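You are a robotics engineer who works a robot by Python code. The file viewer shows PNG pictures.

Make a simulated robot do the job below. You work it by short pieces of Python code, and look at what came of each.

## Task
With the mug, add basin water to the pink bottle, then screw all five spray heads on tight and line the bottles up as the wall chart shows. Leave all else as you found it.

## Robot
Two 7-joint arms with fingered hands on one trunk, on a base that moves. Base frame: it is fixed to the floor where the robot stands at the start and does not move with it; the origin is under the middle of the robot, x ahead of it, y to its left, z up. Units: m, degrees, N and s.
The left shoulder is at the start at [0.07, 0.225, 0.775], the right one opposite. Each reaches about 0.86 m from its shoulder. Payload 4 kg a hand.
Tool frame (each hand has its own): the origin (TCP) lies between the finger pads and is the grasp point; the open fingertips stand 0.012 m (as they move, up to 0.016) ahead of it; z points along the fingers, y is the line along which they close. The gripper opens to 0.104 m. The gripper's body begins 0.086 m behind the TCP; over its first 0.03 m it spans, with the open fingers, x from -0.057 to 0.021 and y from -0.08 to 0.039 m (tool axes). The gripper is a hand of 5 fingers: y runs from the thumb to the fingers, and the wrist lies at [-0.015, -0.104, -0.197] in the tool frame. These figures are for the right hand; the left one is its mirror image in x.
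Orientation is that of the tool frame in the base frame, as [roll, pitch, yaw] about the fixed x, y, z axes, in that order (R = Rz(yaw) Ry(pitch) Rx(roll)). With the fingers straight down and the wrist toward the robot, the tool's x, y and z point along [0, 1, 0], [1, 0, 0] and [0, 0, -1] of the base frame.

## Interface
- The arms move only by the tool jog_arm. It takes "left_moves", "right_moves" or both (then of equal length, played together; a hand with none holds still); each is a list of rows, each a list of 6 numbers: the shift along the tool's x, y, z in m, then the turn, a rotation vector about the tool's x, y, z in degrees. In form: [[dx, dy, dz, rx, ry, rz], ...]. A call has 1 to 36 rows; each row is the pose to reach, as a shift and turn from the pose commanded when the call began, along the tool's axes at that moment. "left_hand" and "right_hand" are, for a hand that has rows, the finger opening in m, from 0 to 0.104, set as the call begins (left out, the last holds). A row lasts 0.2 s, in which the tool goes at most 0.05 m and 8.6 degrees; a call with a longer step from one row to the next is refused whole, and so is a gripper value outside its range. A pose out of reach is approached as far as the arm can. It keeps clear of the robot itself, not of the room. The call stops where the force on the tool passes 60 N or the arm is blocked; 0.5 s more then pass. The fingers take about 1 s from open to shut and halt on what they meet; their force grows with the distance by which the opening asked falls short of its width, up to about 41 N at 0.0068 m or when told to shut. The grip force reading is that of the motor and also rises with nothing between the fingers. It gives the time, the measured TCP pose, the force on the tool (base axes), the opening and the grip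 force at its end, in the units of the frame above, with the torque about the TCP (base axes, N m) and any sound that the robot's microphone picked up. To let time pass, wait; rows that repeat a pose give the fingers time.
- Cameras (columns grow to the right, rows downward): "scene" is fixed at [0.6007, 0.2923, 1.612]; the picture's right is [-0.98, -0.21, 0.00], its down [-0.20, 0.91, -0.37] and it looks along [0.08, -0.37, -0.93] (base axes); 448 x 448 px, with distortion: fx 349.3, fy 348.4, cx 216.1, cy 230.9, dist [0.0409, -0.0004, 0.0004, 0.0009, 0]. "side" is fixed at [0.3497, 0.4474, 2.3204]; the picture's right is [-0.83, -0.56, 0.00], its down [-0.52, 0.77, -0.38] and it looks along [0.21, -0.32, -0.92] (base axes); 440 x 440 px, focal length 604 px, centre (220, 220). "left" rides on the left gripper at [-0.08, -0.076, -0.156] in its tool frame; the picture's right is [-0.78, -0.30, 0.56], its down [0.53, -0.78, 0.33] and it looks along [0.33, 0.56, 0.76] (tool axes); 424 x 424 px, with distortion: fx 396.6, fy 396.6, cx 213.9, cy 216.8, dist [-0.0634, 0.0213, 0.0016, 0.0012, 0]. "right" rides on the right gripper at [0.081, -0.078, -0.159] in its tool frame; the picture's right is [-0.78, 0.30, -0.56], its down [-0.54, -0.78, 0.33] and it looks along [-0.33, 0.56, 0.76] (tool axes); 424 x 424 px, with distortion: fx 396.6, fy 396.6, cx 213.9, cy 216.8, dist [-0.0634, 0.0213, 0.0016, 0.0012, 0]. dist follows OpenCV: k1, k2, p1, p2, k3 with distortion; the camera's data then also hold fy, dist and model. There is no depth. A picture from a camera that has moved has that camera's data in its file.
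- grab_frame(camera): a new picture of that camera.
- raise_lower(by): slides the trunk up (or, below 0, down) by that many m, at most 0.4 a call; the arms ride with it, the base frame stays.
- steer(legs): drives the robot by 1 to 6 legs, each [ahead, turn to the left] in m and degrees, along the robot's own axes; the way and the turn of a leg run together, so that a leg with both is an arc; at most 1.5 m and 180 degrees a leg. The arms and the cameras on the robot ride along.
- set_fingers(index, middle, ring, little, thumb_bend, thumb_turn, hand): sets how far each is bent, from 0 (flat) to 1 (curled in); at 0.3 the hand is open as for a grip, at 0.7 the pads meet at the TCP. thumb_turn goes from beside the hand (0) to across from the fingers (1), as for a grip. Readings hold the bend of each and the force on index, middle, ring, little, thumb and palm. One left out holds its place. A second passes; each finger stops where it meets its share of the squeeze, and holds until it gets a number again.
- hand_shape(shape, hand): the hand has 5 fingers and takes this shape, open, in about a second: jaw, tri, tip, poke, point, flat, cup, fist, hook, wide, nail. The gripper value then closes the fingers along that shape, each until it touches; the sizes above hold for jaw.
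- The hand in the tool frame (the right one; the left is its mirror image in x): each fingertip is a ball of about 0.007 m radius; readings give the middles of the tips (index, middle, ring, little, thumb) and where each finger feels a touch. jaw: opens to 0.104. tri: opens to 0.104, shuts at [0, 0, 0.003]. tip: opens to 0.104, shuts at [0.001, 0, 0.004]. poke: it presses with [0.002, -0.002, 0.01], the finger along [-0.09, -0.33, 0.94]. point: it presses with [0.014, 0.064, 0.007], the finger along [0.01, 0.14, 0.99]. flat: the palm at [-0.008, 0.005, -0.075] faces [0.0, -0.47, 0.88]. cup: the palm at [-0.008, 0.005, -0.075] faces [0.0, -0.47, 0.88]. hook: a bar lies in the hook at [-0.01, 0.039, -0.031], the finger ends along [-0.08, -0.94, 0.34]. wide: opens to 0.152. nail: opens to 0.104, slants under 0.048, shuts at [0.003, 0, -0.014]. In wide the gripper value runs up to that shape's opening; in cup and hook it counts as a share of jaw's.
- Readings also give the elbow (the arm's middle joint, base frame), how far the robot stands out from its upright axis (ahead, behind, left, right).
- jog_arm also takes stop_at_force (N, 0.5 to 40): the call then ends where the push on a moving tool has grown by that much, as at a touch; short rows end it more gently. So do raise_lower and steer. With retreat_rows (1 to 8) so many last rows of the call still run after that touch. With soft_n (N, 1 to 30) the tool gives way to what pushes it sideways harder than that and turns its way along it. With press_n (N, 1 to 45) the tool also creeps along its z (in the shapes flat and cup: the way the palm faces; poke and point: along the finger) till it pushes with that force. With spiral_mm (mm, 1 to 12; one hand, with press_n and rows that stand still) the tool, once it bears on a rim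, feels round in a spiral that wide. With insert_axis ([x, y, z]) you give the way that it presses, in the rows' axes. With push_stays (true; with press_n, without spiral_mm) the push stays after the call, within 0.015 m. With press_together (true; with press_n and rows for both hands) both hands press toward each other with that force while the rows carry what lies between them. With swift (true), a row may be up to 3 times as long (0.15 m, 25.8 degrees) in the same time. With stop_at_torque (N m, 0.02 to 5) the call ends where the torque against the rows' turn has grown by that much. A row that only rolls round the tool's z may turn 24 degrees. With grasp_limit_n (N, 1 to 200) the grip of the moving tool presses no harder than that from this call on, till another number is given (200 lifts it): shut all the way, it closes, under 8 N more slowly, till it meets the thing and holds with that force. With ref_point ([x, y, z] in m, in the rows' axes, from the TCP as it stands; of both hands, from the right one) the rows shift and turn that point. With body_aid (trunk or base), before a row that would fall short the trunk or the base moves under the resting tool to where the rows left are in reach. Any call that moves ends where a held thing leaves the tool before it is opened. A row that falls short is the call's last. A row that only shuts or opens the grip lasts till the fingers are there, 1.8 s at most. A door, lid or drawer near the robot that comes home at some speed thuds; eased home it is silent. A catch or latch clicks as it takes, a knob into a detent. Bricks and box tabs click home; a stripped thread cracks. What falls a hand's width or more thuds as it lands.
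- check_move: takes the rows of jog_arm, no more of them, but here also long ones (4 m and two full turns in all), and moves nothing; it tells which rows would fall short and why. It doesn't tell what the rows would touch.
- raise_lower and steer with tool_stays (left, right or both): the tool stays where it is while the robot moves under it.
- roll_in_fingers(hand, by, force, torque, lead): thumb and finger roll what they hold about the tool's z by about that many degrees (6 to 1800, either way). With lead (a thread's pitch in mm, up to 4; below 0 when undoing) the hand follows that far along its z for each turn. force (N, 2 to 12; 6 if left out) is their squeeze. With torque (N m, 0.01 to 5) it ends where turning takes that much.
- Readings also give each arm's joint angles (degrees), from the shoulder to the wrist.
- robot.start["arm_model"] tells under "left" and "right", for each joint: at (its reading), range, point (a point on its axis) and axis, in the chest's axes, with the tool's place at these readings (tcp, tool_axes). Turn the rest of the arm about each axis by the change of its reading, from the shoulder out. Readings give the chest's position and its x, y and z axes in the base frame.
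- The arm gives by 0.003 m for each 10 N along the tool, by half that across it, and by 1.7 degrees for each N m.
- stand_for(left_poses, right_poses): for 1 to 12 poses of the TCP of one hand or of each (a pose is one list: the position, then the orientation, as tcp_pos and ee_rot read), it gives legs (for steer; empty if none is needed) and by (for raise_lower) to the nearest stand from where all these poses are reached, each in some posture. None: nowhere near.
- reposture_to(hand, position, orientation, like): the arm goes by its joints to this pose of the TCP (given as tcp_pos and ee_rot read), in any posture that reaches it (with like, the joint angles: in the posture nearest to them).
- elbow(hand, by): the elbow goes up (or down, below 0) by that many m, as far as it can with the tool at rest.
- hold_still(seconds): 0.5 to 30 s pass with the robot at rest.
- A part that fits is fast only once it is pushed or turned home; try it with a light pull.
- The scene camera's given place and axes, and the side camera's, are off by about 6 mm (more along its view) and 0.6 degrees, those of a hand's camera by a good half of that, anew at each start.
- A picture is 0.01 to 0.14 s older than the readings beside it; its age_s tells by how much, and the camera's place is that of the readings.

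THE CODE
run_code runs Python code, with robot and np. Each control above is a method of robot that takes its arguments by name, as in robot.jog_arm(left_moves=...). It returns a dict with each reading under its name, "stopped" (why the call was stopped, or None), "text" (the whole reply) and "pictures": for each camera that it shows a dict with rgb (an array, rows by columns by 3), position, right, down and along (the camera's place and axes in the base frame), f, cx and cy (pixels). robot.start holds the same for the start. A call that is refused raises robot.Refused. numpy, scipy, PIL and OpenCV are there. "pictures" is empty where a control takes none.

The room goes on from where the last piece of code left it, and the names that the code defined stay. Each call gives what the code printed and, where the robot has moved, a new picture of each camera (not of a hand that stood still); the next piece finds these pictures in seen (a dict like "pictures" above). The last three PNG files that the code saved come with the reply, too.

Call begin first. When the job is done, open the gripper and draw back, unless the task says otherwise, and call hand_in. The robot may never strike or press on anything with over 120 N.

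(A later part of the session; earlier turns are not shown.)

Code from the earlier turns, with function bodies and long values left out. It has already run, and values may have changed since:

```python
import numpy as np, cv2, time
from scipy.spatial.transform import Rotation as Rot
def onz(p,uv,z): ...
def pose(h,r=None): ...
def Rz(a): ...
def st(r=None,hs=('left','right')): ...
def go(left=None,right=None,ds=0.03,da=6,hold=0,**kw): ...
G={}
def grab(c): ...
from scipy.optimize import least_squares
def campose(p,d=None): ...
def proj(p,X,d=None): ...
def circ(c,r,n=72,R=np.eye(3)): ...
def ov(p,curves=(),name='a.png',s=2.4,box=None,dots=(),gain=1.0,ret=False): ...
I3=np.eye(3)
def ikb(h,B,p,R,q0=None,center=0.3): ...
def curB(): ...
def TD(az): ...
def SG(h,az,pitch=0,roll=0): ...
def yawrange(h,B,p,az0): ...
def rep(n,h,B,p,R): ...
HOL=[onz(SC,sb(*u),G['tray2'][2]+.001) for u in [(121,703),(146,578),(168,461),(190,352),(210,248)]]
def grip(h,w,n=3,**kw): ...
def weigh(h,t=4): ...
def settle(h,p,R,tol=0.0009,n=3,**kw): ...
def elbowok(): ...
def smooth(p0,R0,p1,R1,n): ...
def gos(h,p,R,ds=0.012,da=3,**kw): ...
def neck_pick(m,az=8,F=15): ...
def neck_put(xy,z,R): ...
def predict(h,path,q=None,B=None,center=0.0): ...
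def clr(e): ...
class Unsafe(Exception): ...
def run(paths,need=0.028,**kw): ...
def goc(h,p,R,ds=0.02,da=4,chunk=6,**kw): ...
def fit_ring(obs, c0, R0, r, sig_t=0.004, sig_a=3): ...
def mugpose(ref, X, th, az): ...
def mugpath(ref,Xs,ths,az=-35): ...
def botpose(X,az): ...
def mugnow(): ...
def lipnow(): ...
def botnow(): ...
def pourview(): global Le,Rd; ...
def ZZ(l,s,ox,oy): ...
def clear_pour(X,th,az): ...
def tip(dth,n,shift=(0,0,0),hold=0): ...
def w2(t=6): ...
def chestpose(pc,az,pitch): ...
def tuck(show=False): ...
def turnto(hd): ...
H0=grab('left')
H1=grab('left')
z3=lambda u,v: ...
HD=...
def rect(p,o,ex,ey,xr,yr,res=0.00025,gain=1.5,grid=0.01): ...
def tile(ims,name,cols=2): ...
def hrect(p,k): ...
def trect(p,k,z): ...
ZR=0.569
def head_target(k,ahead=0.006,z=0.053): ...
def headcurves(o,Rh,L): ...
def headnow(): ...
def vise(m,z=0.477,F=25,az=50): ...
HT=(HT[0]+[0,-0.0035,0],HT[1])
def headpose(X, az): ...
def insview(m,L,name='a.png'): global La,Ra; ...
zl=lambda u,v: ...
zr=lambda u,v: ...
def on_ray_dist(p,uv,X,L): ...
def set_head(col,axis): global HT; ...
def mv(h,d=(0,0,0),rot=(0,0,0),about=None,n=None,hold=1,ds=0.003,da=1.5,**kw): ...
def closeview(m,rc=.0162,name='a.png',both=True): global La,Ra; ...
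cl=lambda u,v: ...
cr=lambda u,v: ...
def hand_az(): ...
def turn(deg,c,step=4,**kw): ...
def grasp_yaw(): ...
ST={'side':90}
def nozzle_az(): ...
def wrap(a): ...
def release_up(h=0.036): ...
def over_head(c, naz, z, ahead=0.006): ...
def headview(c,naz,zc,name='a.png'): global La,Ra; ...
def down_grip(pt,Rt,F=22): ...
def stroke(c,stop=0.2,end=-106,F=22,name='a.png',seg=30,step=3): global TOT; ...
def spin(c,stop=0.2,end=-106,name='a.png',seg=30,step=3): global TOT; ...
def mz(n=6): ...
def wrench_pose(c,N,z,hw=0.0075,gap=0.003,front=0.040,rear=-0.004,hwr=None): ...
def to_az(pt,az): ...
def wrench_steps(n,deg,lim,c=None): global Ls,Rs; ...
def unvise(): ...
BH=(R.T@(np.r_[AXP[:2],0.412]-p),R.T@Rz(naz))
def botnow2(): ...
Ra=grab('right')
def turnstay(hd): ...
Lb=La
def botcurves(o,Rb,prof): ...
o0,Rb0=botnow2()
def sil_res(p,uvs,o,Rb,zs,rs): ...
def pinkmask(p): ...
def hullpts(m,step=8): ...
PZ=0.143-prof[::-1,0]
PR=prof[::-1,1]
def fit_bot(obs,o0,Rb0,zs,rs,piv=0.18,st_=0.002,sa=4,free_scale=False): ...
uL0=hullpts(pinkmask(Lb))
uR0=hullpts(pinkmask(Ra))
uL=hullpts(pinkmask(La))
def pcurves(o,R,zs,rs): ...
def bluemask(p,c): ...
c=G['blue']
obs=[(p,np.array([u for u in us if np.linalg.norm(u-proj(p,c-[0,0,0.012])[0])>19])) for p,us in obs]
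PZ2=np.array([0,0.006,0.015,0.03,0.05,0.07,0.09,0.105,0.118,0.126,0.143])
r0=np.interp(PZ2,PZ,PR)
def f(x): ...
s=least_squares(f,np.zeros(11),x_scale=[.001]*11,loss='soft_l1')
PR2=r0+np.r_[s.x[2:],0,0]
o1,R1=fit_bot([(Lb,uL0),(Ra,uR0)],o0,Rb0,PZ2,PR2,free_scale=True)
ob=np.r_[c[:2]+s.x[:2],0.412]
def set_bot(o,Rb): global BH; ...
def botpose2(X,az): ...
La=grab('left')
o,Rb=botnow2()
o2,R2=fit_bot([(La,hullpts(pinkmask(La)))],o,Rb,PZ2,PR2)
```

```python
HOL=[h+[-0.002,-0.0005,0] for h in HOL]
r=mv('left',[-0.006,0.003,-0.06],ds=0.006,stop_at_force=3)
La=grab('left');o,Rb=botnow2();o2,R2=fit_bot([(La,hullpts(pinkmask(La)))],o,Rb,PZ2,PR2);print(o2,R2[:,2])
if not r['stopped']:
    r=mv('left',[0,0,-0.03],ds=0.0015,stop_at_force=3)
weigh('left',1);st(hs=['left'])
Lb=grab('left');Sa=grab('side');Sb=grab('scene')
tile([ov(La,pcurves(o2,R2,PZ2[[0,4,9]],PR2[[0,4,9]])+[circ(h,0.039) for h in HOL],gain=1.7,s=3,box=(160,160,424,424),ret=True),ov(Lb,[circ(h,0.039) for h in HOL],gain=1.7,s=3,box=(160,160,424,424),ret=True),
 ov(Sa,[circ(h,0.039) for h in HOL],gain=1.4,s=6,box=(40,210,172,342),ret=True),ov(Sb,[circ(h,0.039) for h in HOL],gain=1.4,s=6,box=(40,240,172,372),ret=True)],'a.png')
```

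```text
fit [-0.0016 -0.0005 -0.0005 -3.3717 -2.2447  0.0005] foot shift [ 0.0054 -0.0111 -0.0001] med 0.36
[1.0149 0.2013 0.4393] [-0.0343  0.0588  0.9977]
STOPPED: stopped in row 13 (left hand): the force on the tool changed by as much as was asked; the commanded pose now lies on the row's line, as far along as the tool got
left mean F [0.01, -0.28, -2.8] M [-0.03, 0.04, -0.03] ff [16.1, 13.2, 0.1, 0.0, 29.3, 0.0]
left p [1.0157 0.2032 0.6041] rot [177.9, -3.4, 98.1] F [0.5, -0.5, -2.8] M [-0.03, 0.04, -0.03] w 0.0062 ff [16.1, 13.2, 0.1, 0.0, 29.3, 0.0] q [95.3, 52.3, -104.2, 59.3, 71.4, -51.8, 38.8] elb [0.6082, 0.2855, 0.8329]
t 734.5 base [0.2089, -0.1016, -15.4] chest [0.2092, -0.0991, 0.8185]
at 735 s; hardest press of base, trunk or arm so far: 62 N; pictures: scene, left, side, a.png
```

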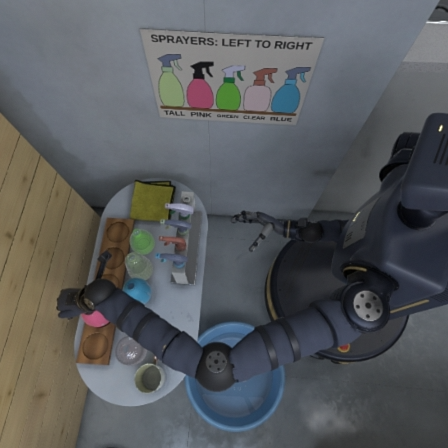

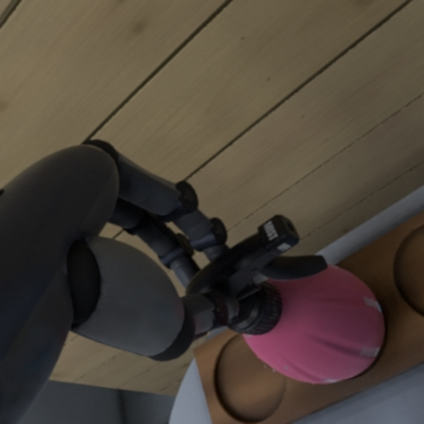

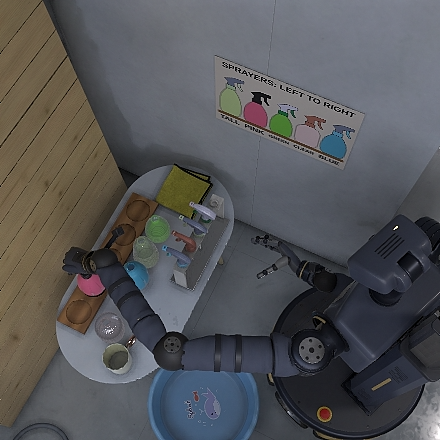

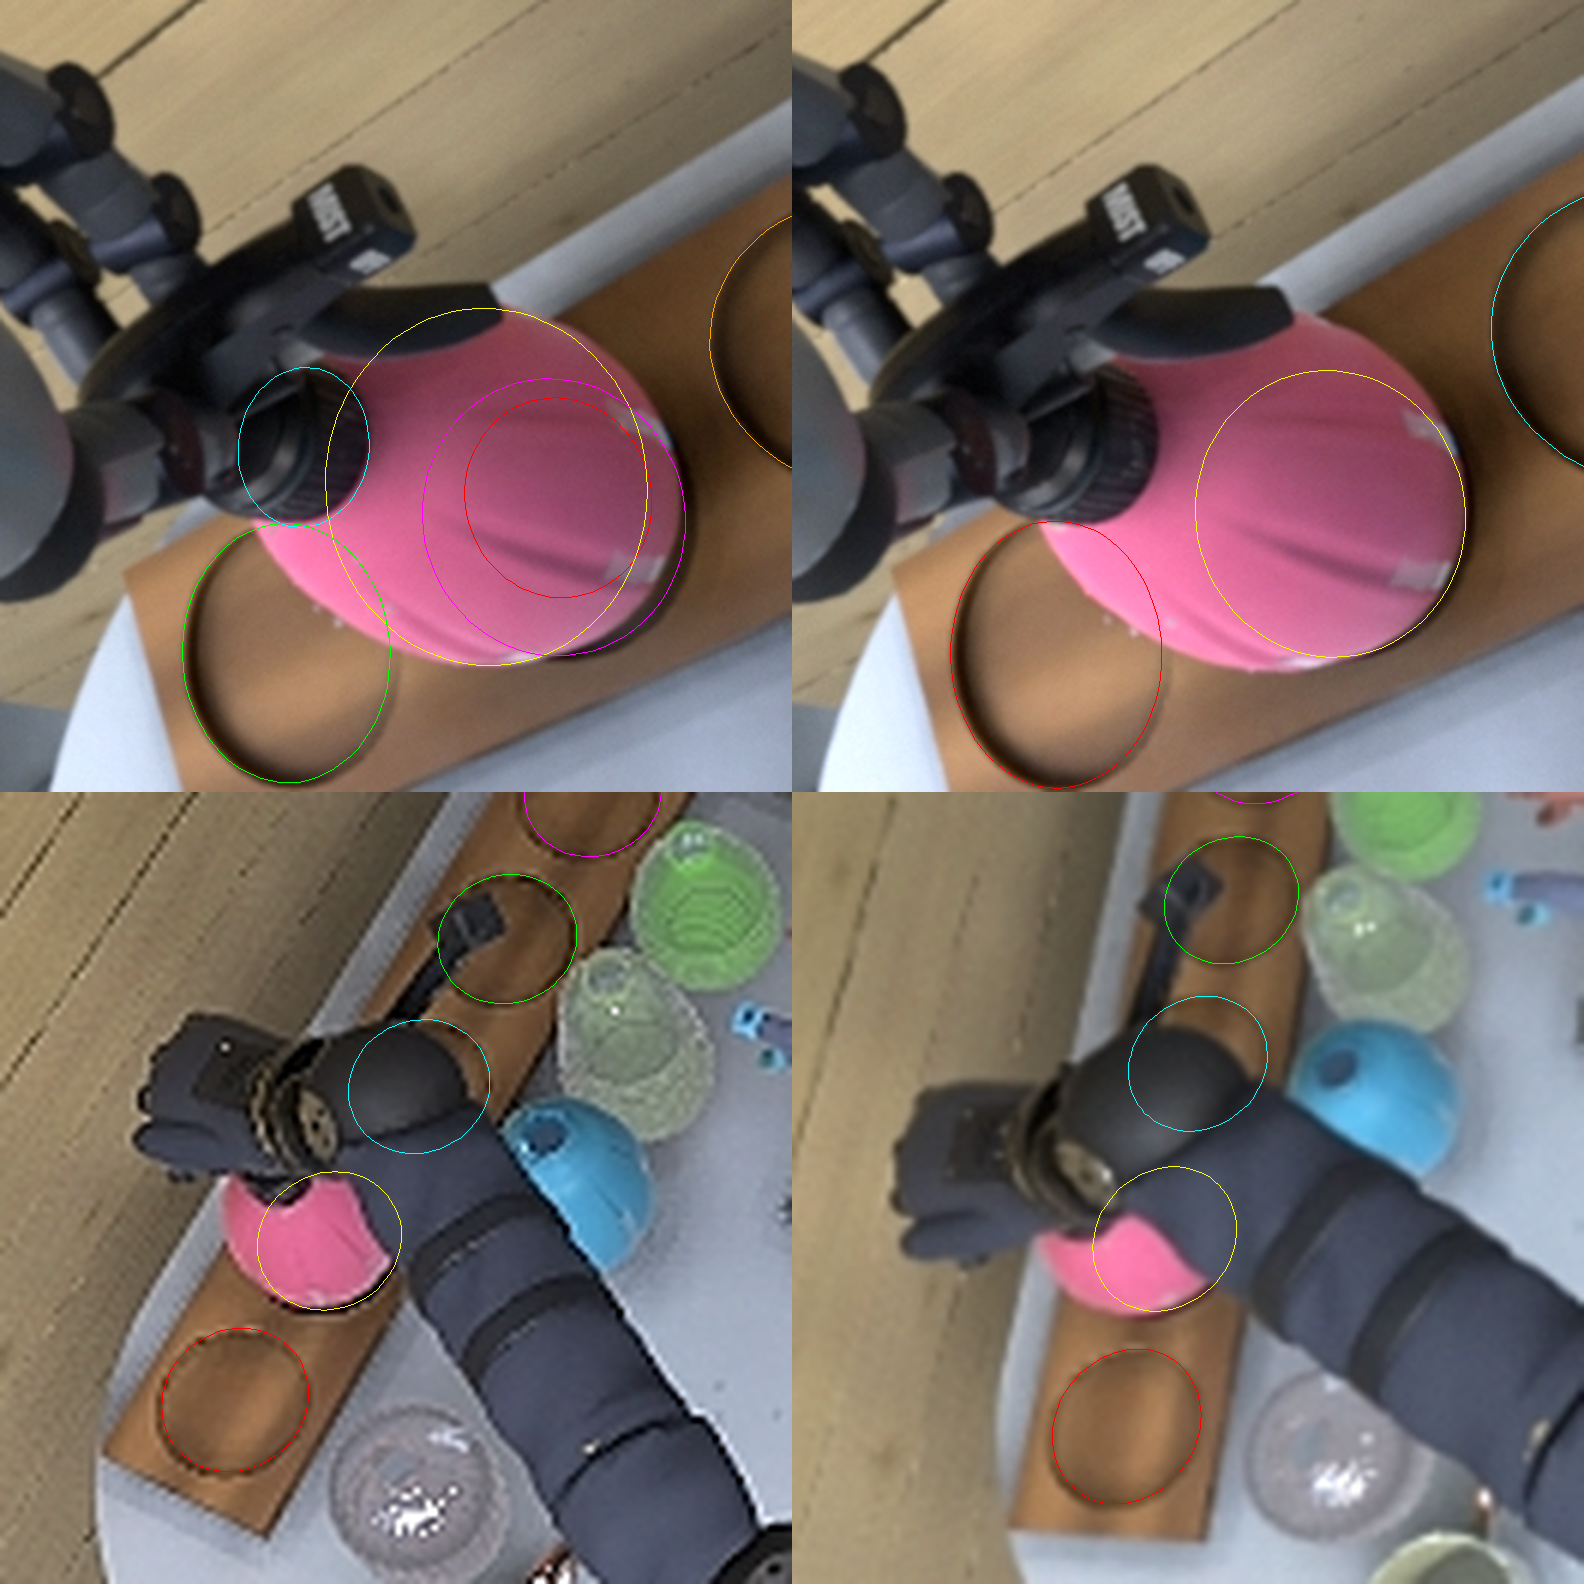

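```python
for i in range(5):
    r=mv('left',[0,0.0005,-0.001],n=2,hold=2);f=weigh('left',0.6);print(pose('left')[0])
    if f>-0.6: break
La=grab('left');o,Rb=botnow2();o2,R2=fit_bot([(La,hullpts(pinkmask(La)))],o,Rb,PZ2,PR2);print(o2,R2[:,2])
```

```text
left mean F [0.25, -0.47, -1.73] M [-0.05, 0.01, -0.03] ff [16.0, 13.3, 0.1, 0.0, 29.6, 0.0]
[1.0159 0.2032 0.6041]
left mean F [0.37, -0.53, 0.07] M [-0.05, 0.02, 0.01] ff [16.2, 13.8, 0.0, 0.1, 29.7, 0.1]
[1.0147 0.2047 0.6041]
fit [-0.0011 -0.0006  0.0008 -2.2816 -1.7405  0.0027] foot shift [ 0.0044 -0.0078  0.001 ] med 0.47
[1.0137 0.2054 0.4258] [-0.0272  0.0396  0.9988]
at 738 s; hardest press of base, trunk or arm so far: 62 N; pictures: scene, side
```

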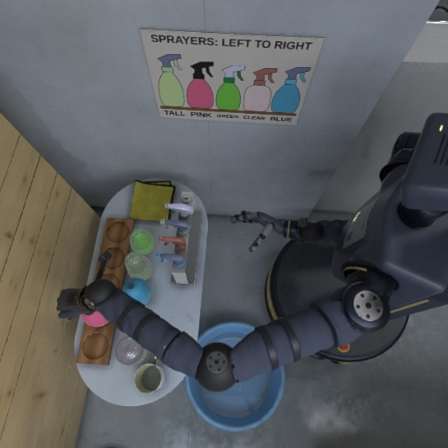

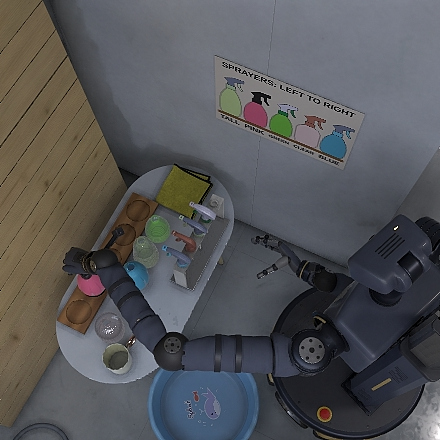

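```python
grip('left',0.022,n=3);grip('left',0.04,n=3)
r=mv('left',[0,0,0.04],ds=0.006,stop_at_force=3)
La=grab('left')
gos('left',[0.93,0.27,0.72],TD(-10),ds=0.02)
Lb=grab('left');Sa=grab('side');Sb=grab('scene')
o2,R2=fit_bot([(p,hullpts(pinkmask(p))) for p in (La,Lb)],np.r_[HOL[1][:2],0.423],I3,PZ2,PR2,piv=0.0,st_=0.005);print(o2,R2[:,2])
cs=pcurves(o2,R2,PZ2[[0,4,9]],PR2[[0,4,9]])+[circ(h,0.039) for h in HOL]
tile([ov(La,cs,gain=1.7,s=3,box=(160,160,424,424),ret=True),ov(Lb,cs,gain=1.7,s=3,box=(160,60,424,324),ret=True),
 ov(Sa,cs,gain=1.4,s=6,box=(40,210,172,342),ret=True),ov(Sb,cs,gain=1.4,s=6,box=(40,240,172,372),ret=True)],'a.png')
```

```text
left w 0.0231 f 0.1 [0.1, 0.0, 0.0, 0.1, 0.0, 0.0] F [0.3, -0.5, 0.8] M [-0.01, -0.02, -0.04] tips [[-0.0087, 0.0183, 0.0045], [0.0093, 0.0178, 0.004], [0.0249, -0.0064, -0.0547], [0.0364, -0.0093, -0.0614], [-0.0001, -0.0188, 0.003]]
left w 0.04 f 0.1 [0.0, 0.1, 0.1, 0.0, 0.0, 0.0] F [-0.5, -1.0, 0.2] M [0.0, 0.02, -0.04] tips [[-0.0098, 0.0274, 0.004], [0.0094, 0.0271, 0.0038], [0.0249, -0.0064, -0.0547], [0.0364, -0.0093, -0.0614], [-0.001, -0.0281, 0.0033]]
fit [-0.0004 -0.0011 -0.      0.5174 -0.1076  0.0129] foot shift [-0.0004 -0.0011 -0.    ] med 0.73
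[1.0135 0.2076 0.423 ] [-0.0019 -0.009   1.    ]
at 746 s; hardest press of base, trunk or arm so far: 62 N; pictures: scene, left, side, a.png
```

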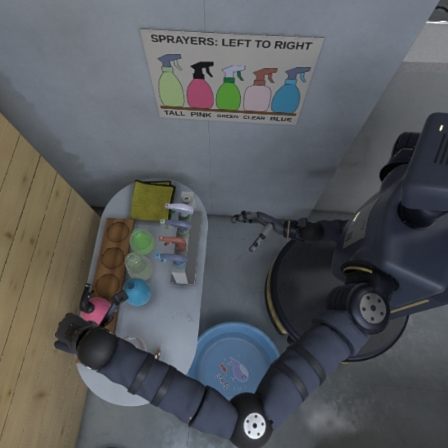

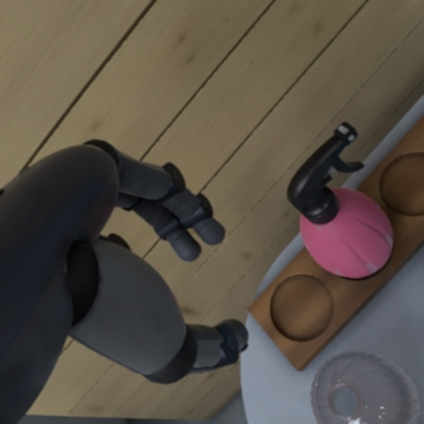

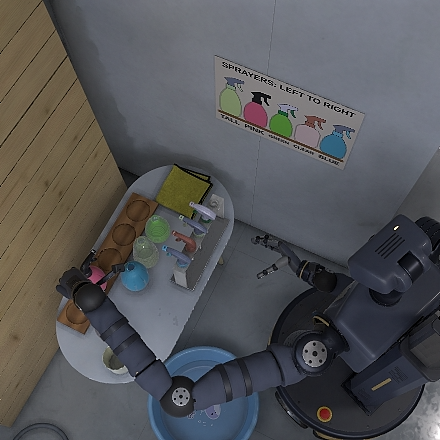

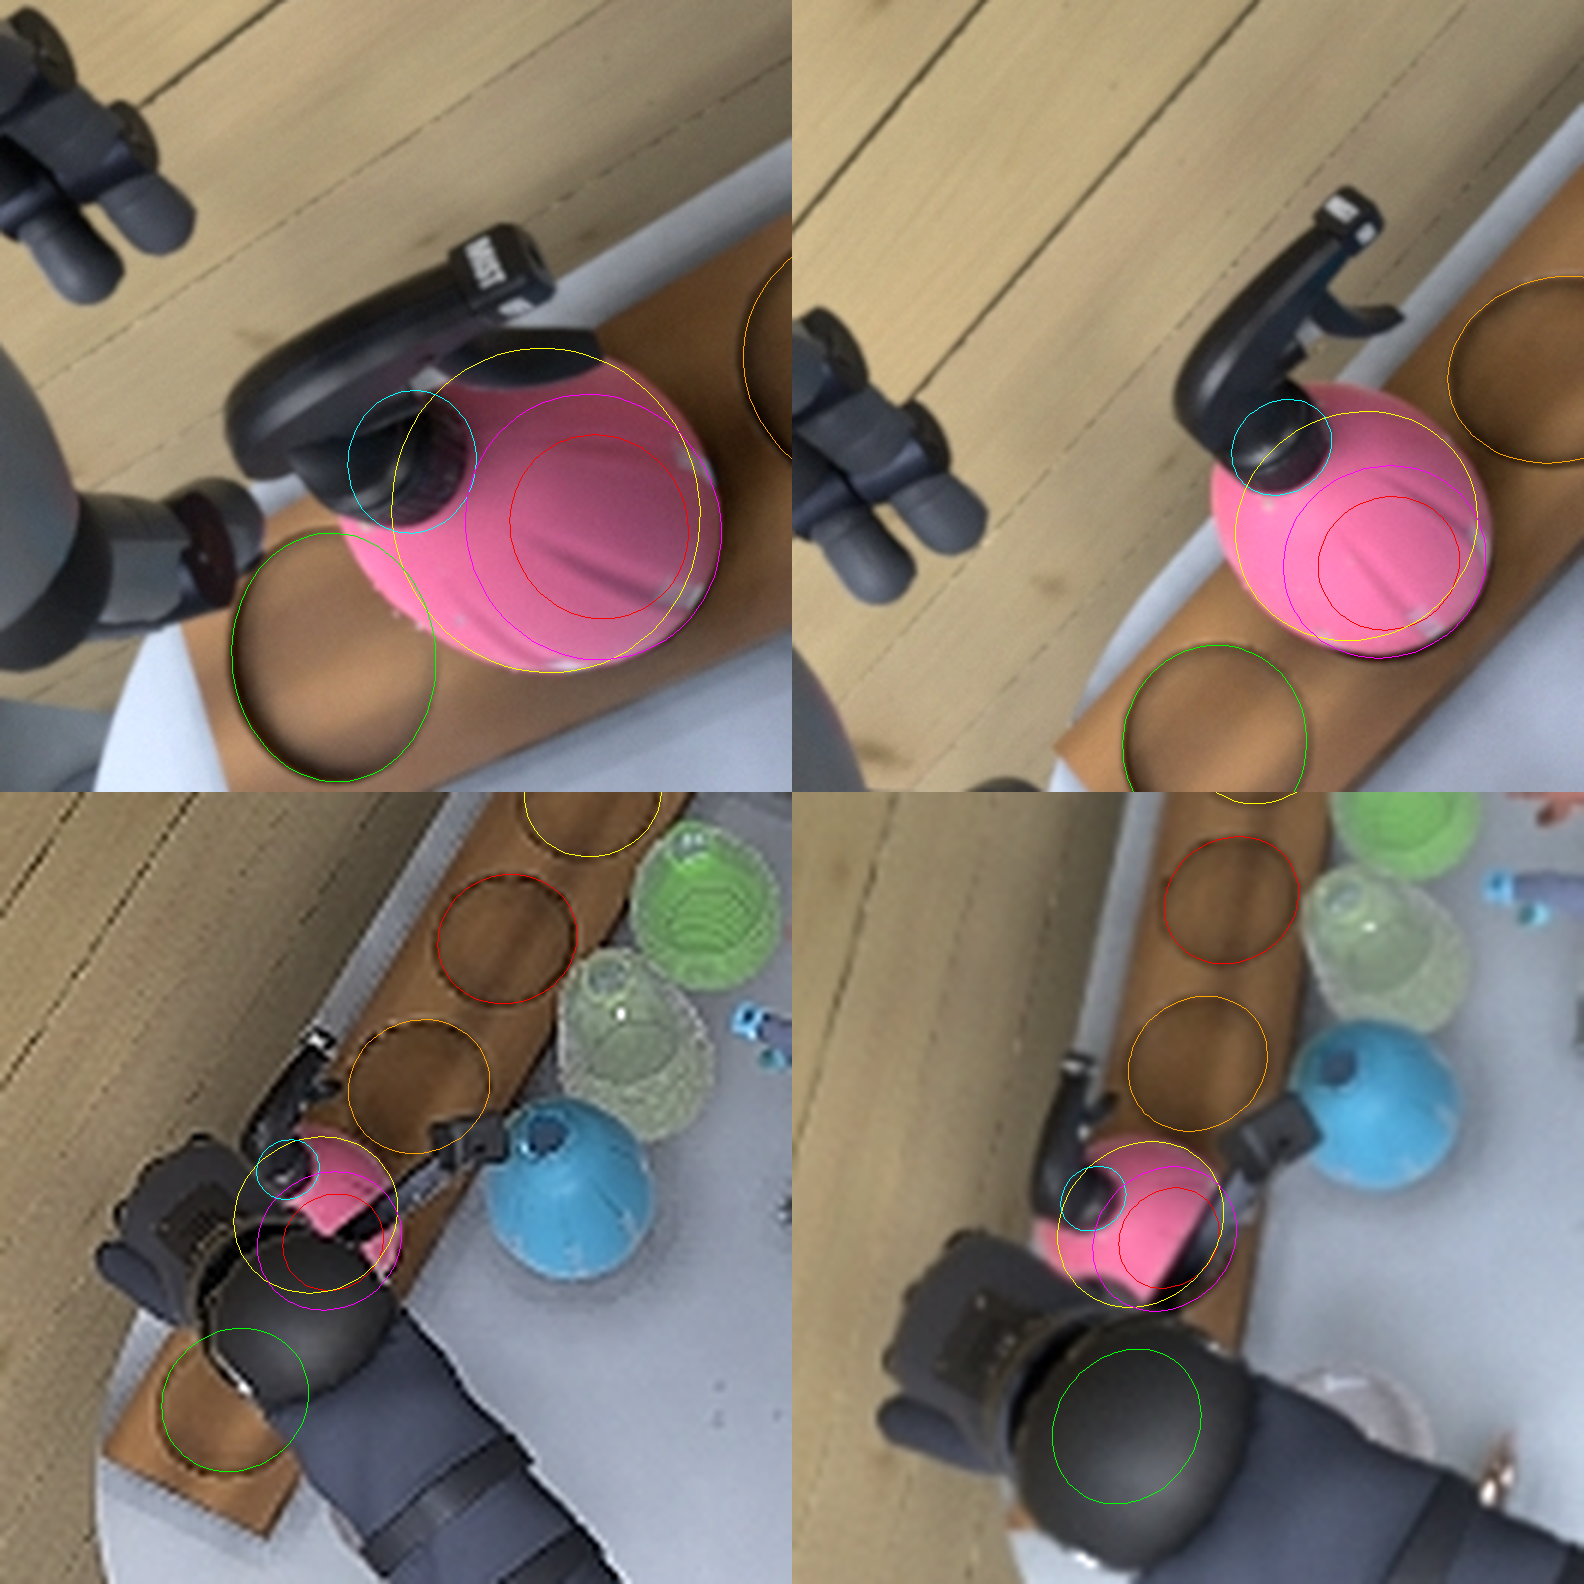

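```python
def over_neck(k,h=0.05):
    m=G[k];gos('left',m+[0,0,0.11],TD(8),ds=0.02);grip('left',0.05,n=2);Lb=grab('left');gos('left',m+[0,0,h],TD(8),ds=0.012);La=grab('left')
    ims=[]
    for p in (Lb,La):
        u,v=proj(p,m)[0].astype(int);b=(u-50,v-50,u+50,v+50);print(b);ims.append(ov(p,[circ(m,.0125),circ(m-[0,0,.016],.0125)],s=7,box=b,gain=1.7,ret=True))
    tile(ims,'a.png');st(hs=['left']);return Lb,La
Lb,La=over_neck('blue')
```

```text
left w 0.0485 f 0.0 [0.1, 0.1, 0.0, 0.0, 0.0, 0.0] F [0.0, 0.4, -0.3] M [-0.01, -0.01, -0.02] tips [[-0.0093, 0.0316, 0.0036], [0.0093, 0.0324, 0.0044], [0.0249, -0.0064, -0.0547], [0.0364, -0.0093, -0.0614], [0.0003, -0.0331, 0.0026]]
(np.int64(247), np.int64(262), np.int64(347), np.int64(362))
(np.int64(208), np.int64(247), np.int64(308), np.int64(347))
left p [0.9136 0.1187 0.6031] rot [-179.9, -0.1, 98.1] F [0.1, 0.0, 1.2] M [-0.01, 0.02, 0.01] w 0.0482 ff [0.0, 0.0, 0.1, 0.0, 0.0, 0.0] q [98.1, 61.1, -104.1, 92.0, 61.0, -63.1, 63.3] elb [0.5776, 0.325, 0.8392]
t 751.5 base [0.2089, -0.1016, -15.4] chest [0.2089, -0.1, 0.8173]
at 751 s; hardest press of base, trunk or arm so far: 62 N; pictures: scene, left, side, a.png
```

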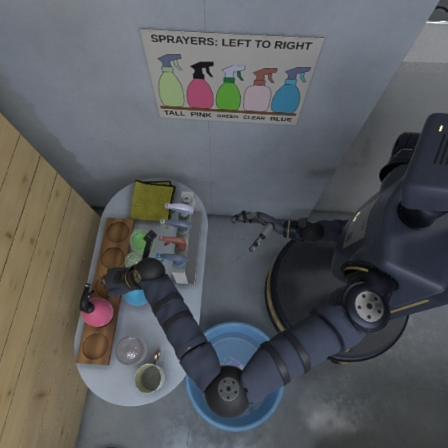

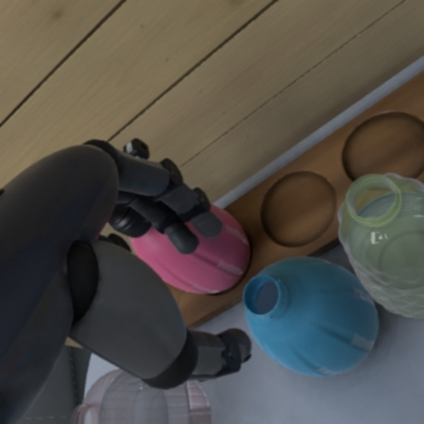

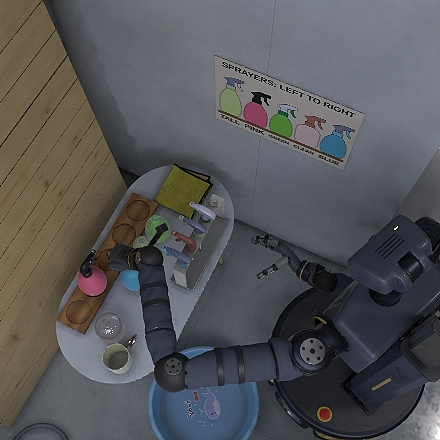

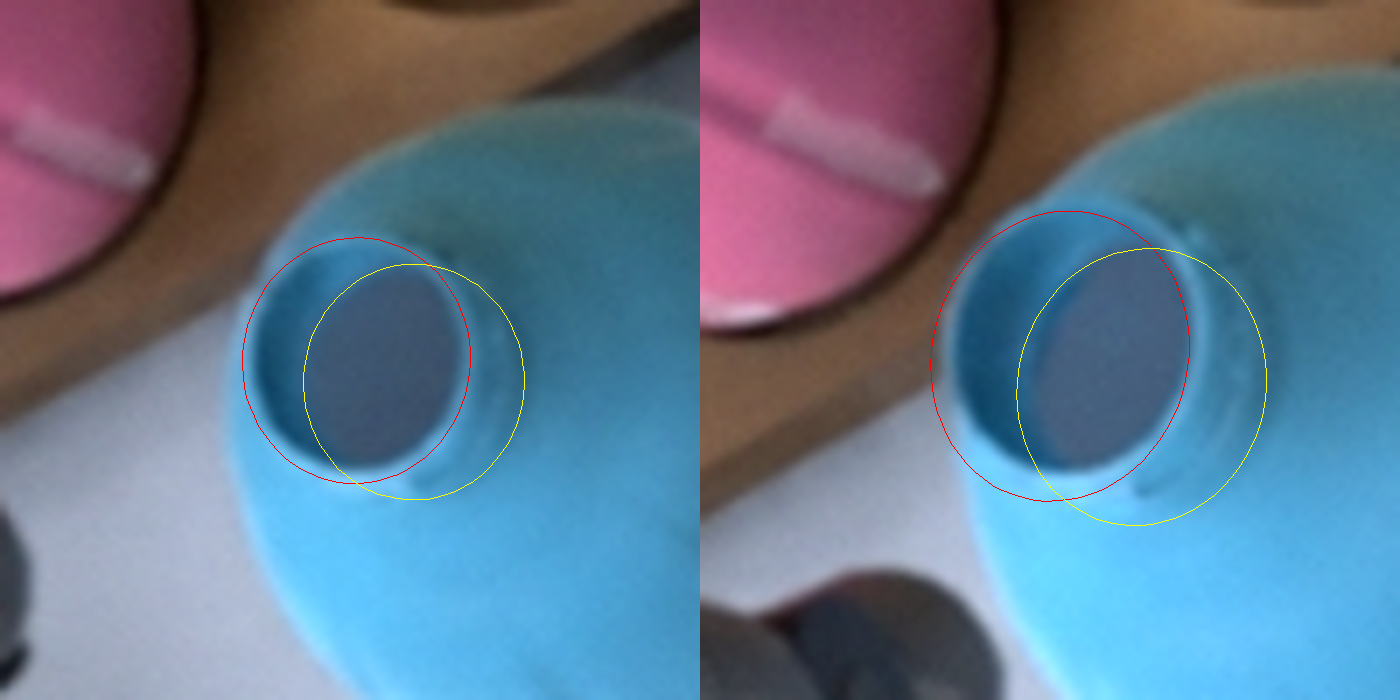

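```python
p,R=neck_pick(G['blue']+[0.0005,-0.0005,0],F=20)
r=mv('left',[0,0,0.012],ds=0.002,hold=1);weigh('left',1.5);st(hs=['left'])
```

```text
settled left [ 0.001   0.0004 -0.0008] [ 0.2  0.1 -0.1]
left w 0.0158 f 19.8 [10.9, 10.1, 0.0, 0.0, 18.7, 0.1] F [0.0, 0.2, -0.5] M [-0.02, -0.03, 0.01] tips [[-0.0096, 0.0148, 0.0042], [0.0086, 0.014, 0.0041], [0.024, -0.0071, -0.0624], [0.0357, -0.0079, -0.0668], [-0.0001, -0.0168, 0.0029]]
left mean F [-0.07, 0.01, -4.28] M [-0.02, 0.0, -0.02] ff [10.4, 10.2, 0.1, 0.0, 18.9, 0.1]
left p [0.9156 0.118  0.5645] rot [-179.9, -0.2, 97.9] F [0.0, 1.0, -3.7] M [-0.02, 0.0, -0.02] w 0.0156 ff [10.4, 10.2, 0.1, 0.0, 18.9, 0.1] q [95.0, 60.1, -106.7, 90.9, 58.0, -58.6, 66.6] elb [0.5842, 0.3172, 0.8283]
t 761.0 base [0.2089, -0.1016, -15.4] chest [0.2083, -0.0991, 0.8154]
at 761 s; hardest press of base, trunk or arm so far: 62 N; pictures: scene, left, side
```

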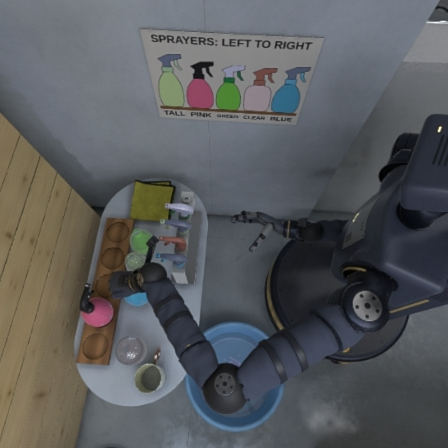

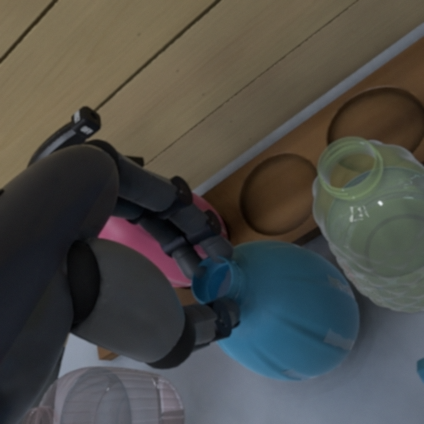

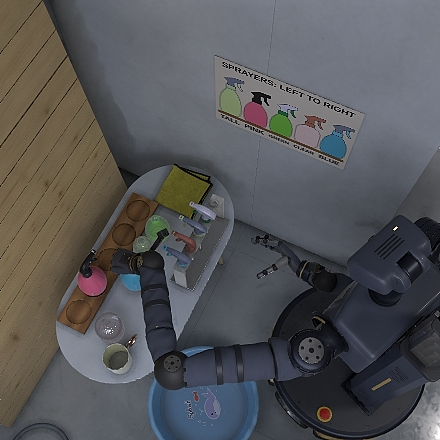

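```python
R=TD(8);z=pose('left')[0][2]
gos('left',[0.875,0.165,z],R,ds=0.008)
gos('left',[0.756,0.183,z],R,ds=0.008)
neck_put([0.756,0.183],G['blue'][2]-0.003,R)
La=grab('left');m=np.array([0.754,0.1827,0.555])
u,v=proj(La,m)[0].astype(int);b=(u-50,v-50,u+50,v+50);print(b);ov(La,[circ(m,.0125),circ(m-[0,0,.016],.0125)],'a.png',s=7,box=b,gain=1.7)
```

```text
STOPPED: stopped in row 11 (left hand): the force on the tool changed by as much as was asked; the commanded pose now lies on the row's line, as far along as the tool got
left p [0.7554 0.1833 0.5517] rot [179.9, 0.2, 98.4] F [0.0, -0.3, -4.2] M [0.03, -0.01, -0.01] w 0.0155 ff [11.1, 10.2, 0.0, 0.1, 18.9, 0.0] q [92.2, 88.8, -106.3, 124.8, 45.9, -62.8, 72.7] elb [0.4483, 0.4125, 0.8108]
t 771.2 base [0.2089, -0.1016, -15.4] chest [0.2094, -0.1007, 0.8191]
left w 0.0501 f 0.0 [0.1, 0.1, 0.0, 0.1, 0.0, 0.1] F [0.0, 0.0, 0.1] M [-0.02, 0.04, -0.01] tips [[-0.0095, 0.0318, 0.0033], [0.0093, 0.0322, 0.0045], [0.0244, -0.0063, -0.0546], [0.0354, -0.0078, -0.0617], [0.0002, -0.0338, 0.0028]]
(np.int64(207), np.int64(246), np.int64(307), np.int64(346))
at 775 s; hardest press of base, trunk or arm so far: 62 N; pictures: scene, left, side, a.png
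```

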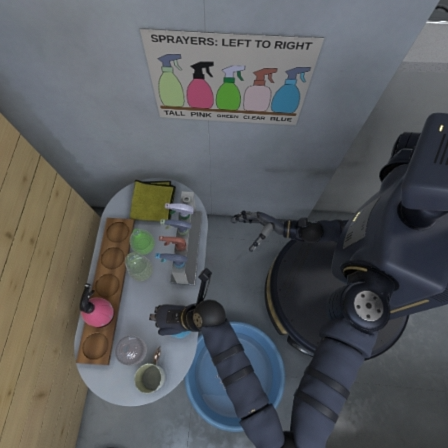

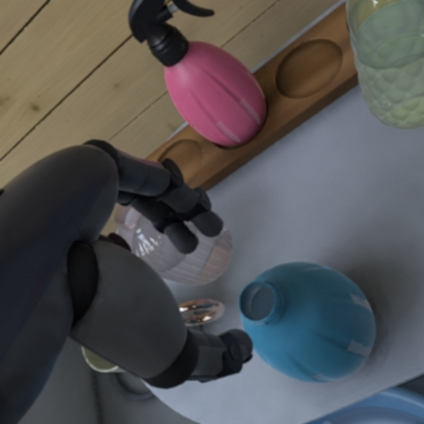

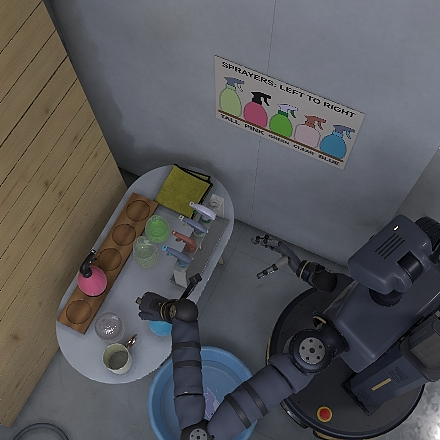

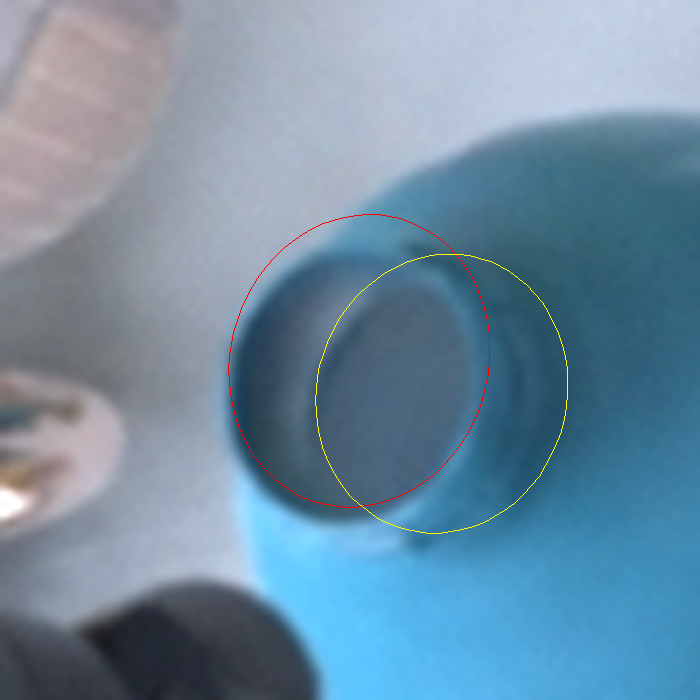

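```python
m=onz(La,ZZ([(352,388)],7,207,246)[0],0.555);print(m);MB=m
def over_rackhead(k,w=0.034):
    pt,Rt=head_target(k);p,R=pose('left')
    gos('left',[p[0],p[1],0.70],R,ds=0.02);grip('left',w,n=1)
    to_az(pt+[0,0,0.075],HD[k]['az']-90)
    Lb=grab('left')
    gos('left',pt+[0,0,0.035],Rt,ds=0.008);settle('left',pt+[0,0,0.035],Rt);La=grab('left')
    cs=headcurves(np.r_[HD[k]['a'],ZR+0.002],Rz(HD[k]['az']),0.0)
    tile([ov(p,cs,gain=1.8,s=3,box=(140,160,404,424),ret=True) for p in (Lb,La)],'a.png');st(hs=['left']);return Lb,La
Lb,La=over_rackhead('blue')
```

```text
[0.7517 0.1837 0.555 ]
left w 0.0355 f 0.1 [0.1, 0.1, 0.0, 0.1, 0.0, 0.0] F [-0.1, -0.3, -0.7] M [0.0, 0.0, 0.02] tips [[-0.0088, 0.0242, 0.0039], [0.0091, 0.0241, 0.0038], [0.0244, -0.0063, -0.0546], [0.0361, -0.0083, -0.0617], [0.0003, -0.025, 0.0031]]
settled left [ 0.0004  0.0002 -0.0014] [0.2 0.  0.2]
settled left [-0.0003  0.0007  0.0002] [-0.2 -0.  -0.1]
left p [0.7916 0.0199 0.6572] rot [179.8, 0.0, 8.9] F [0.2, -0.4, 0.5] M [-0.03, -0.03, 0.03] w 0.0351 ff [0.1, 0.0, 0.1, 0.1, 0.0, 0.0] q [95.8, 64.6, -91.4, 96.2, 115.2, -63.4, -39.0] elb [0.5659, 0.3373, 0.8353]
t 784.7 base [0.2089, -0.1016, -15.4] chest [0.2081, -0.0988, 0.8193]
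at 785 s; hardest press of base, trunk or arm so far: 62 N; pictures: scene, left, side, a.png
```

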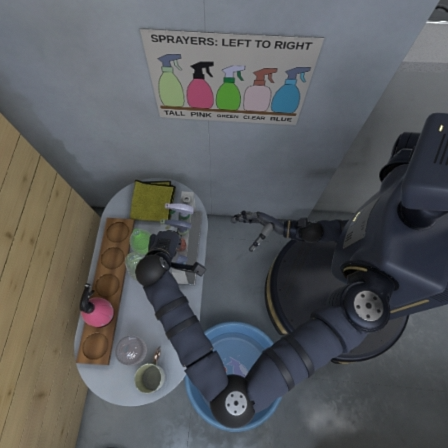

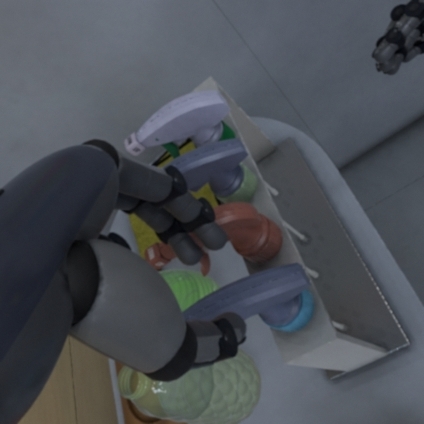

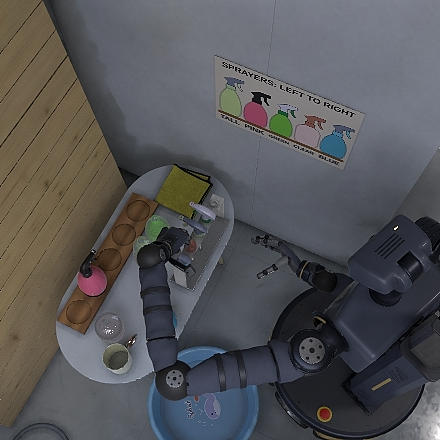

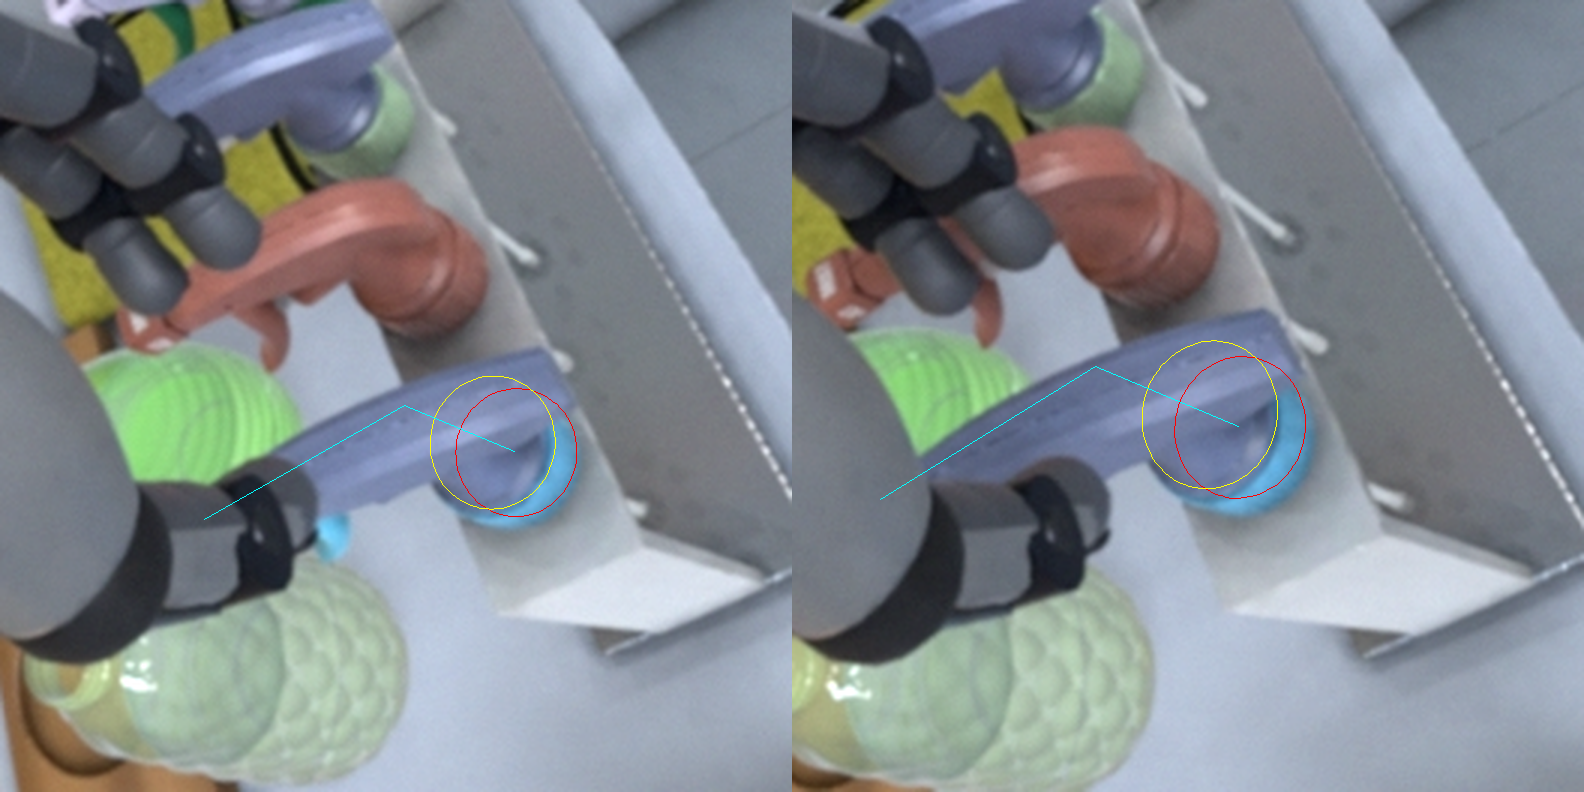

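```python
def siderect(p,a,az,z0,off=0.0):
    ex=Rz(az)@[1,0,0];n=Rz(az)@[0,1,0];c=np.r_[a[:2],z0];s=np.sign((campose(p)[0]-c)@n)
    return rect(p,c+s*off*n,ex,[0,0,1],(-0.05,0.075),(-0.015,0.085),res=0.0002,gain=1.7)
Ra=grab('right')
tile([siderect(La,HD['blue']['a'],9,ZR,0.008),siderect(Lb,HD['tall']['a'],9,ZR,0.008),siderect(Ra,HD['tall']['a'],9,ZR,0.0),siderect(Lb,HD['green']['a'],8,ZR,0.011)]+[siderect(p,HD['blue']['a'],9,ZR,0.008) for p in (H0,H1)],'a.png')
```

```text
at 785 s; hardest press of base, trunk or arm so far: 62 N; pictures: a.png
```

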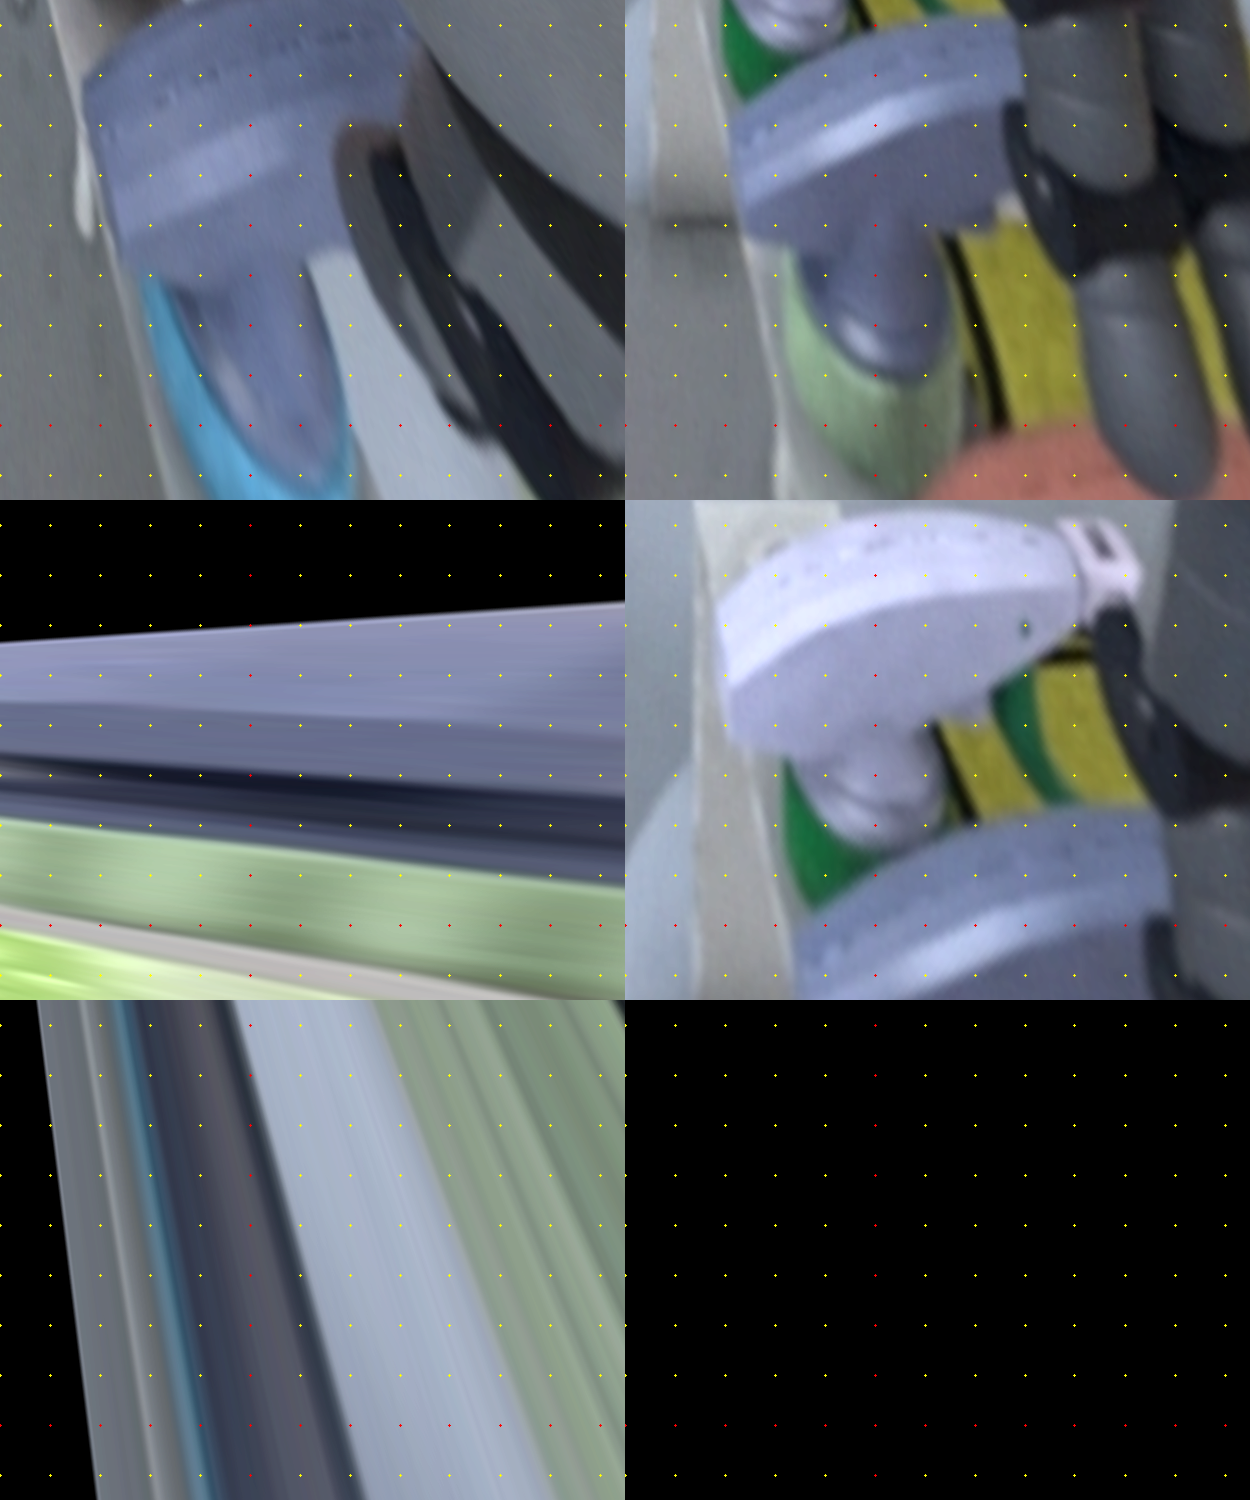

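```python
HD['blue']['a']=np.array([0.786,0.0195])
def rack_grip(k,z=0.051,ahead=0.006,F=20):
    global HT
    pt,Rt=head_target(k,ahead,z);p,R=pose('left')
    r=go(left=([pt[0],pt[1],p[2]],Rt),ds=0.003)
    r=go(left=(pt,Rt),ds=0.004,stop_at_force=2)
    if r['stopped']: raise RuntimeError('touch')
    settle('left',pt,Rt,n=1)
    r=grip('left',0.0,n=4,grasp_limit_n=F);p,R=pose('left');t=np.array(r['left_fingertips'])
    ymid=((t[0,1]+t[1,1])/2+t[4,1])/2;ST['side']=90;naz=nozzle_az()
    o=p+R@[0,ymid,0]-ahead*(Rz(naz)@[1,0,0]);o[2]=ZR+0.002
    HT=(R.T@(o-p),R.T@Rz(naz));print('ymid',ymid,'naz',naz,HT[0])
rack_grip('blue')
La=grab('left');ov(La,headcurves(*headnow(),0.12),'a.png',gain=1.8,s=3.5,box=(140,160,404,424))
```

```text
settled left [ 0.0009  0.0002 -0.0004] [ 0.4 -0.  -0.1]
left w 0.0094 f 19.9 [8.8, 10.3, 0.0, 0.0, 18.8, 0.0] F [0.0, 0.7, 0.1] M [-0.01, -0.01, 0.01] tips [[-0.0084, 0.0105, 0.0045], [0.0086, 0.0101, 0.0038], [0.0247, -0.0071, -0.0609], [0.036, -0.0069, -0.0672], [-0.0004, -0.0139, 0.0016]]
ymid -0.0017999999999999995 naz 10.248585422887171 [-0.0061 -0.0013  0.0485]
at 790 s; hardest press of base, trunk or arm so far: 62 N; pictures: scene, left, side, a.png
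```

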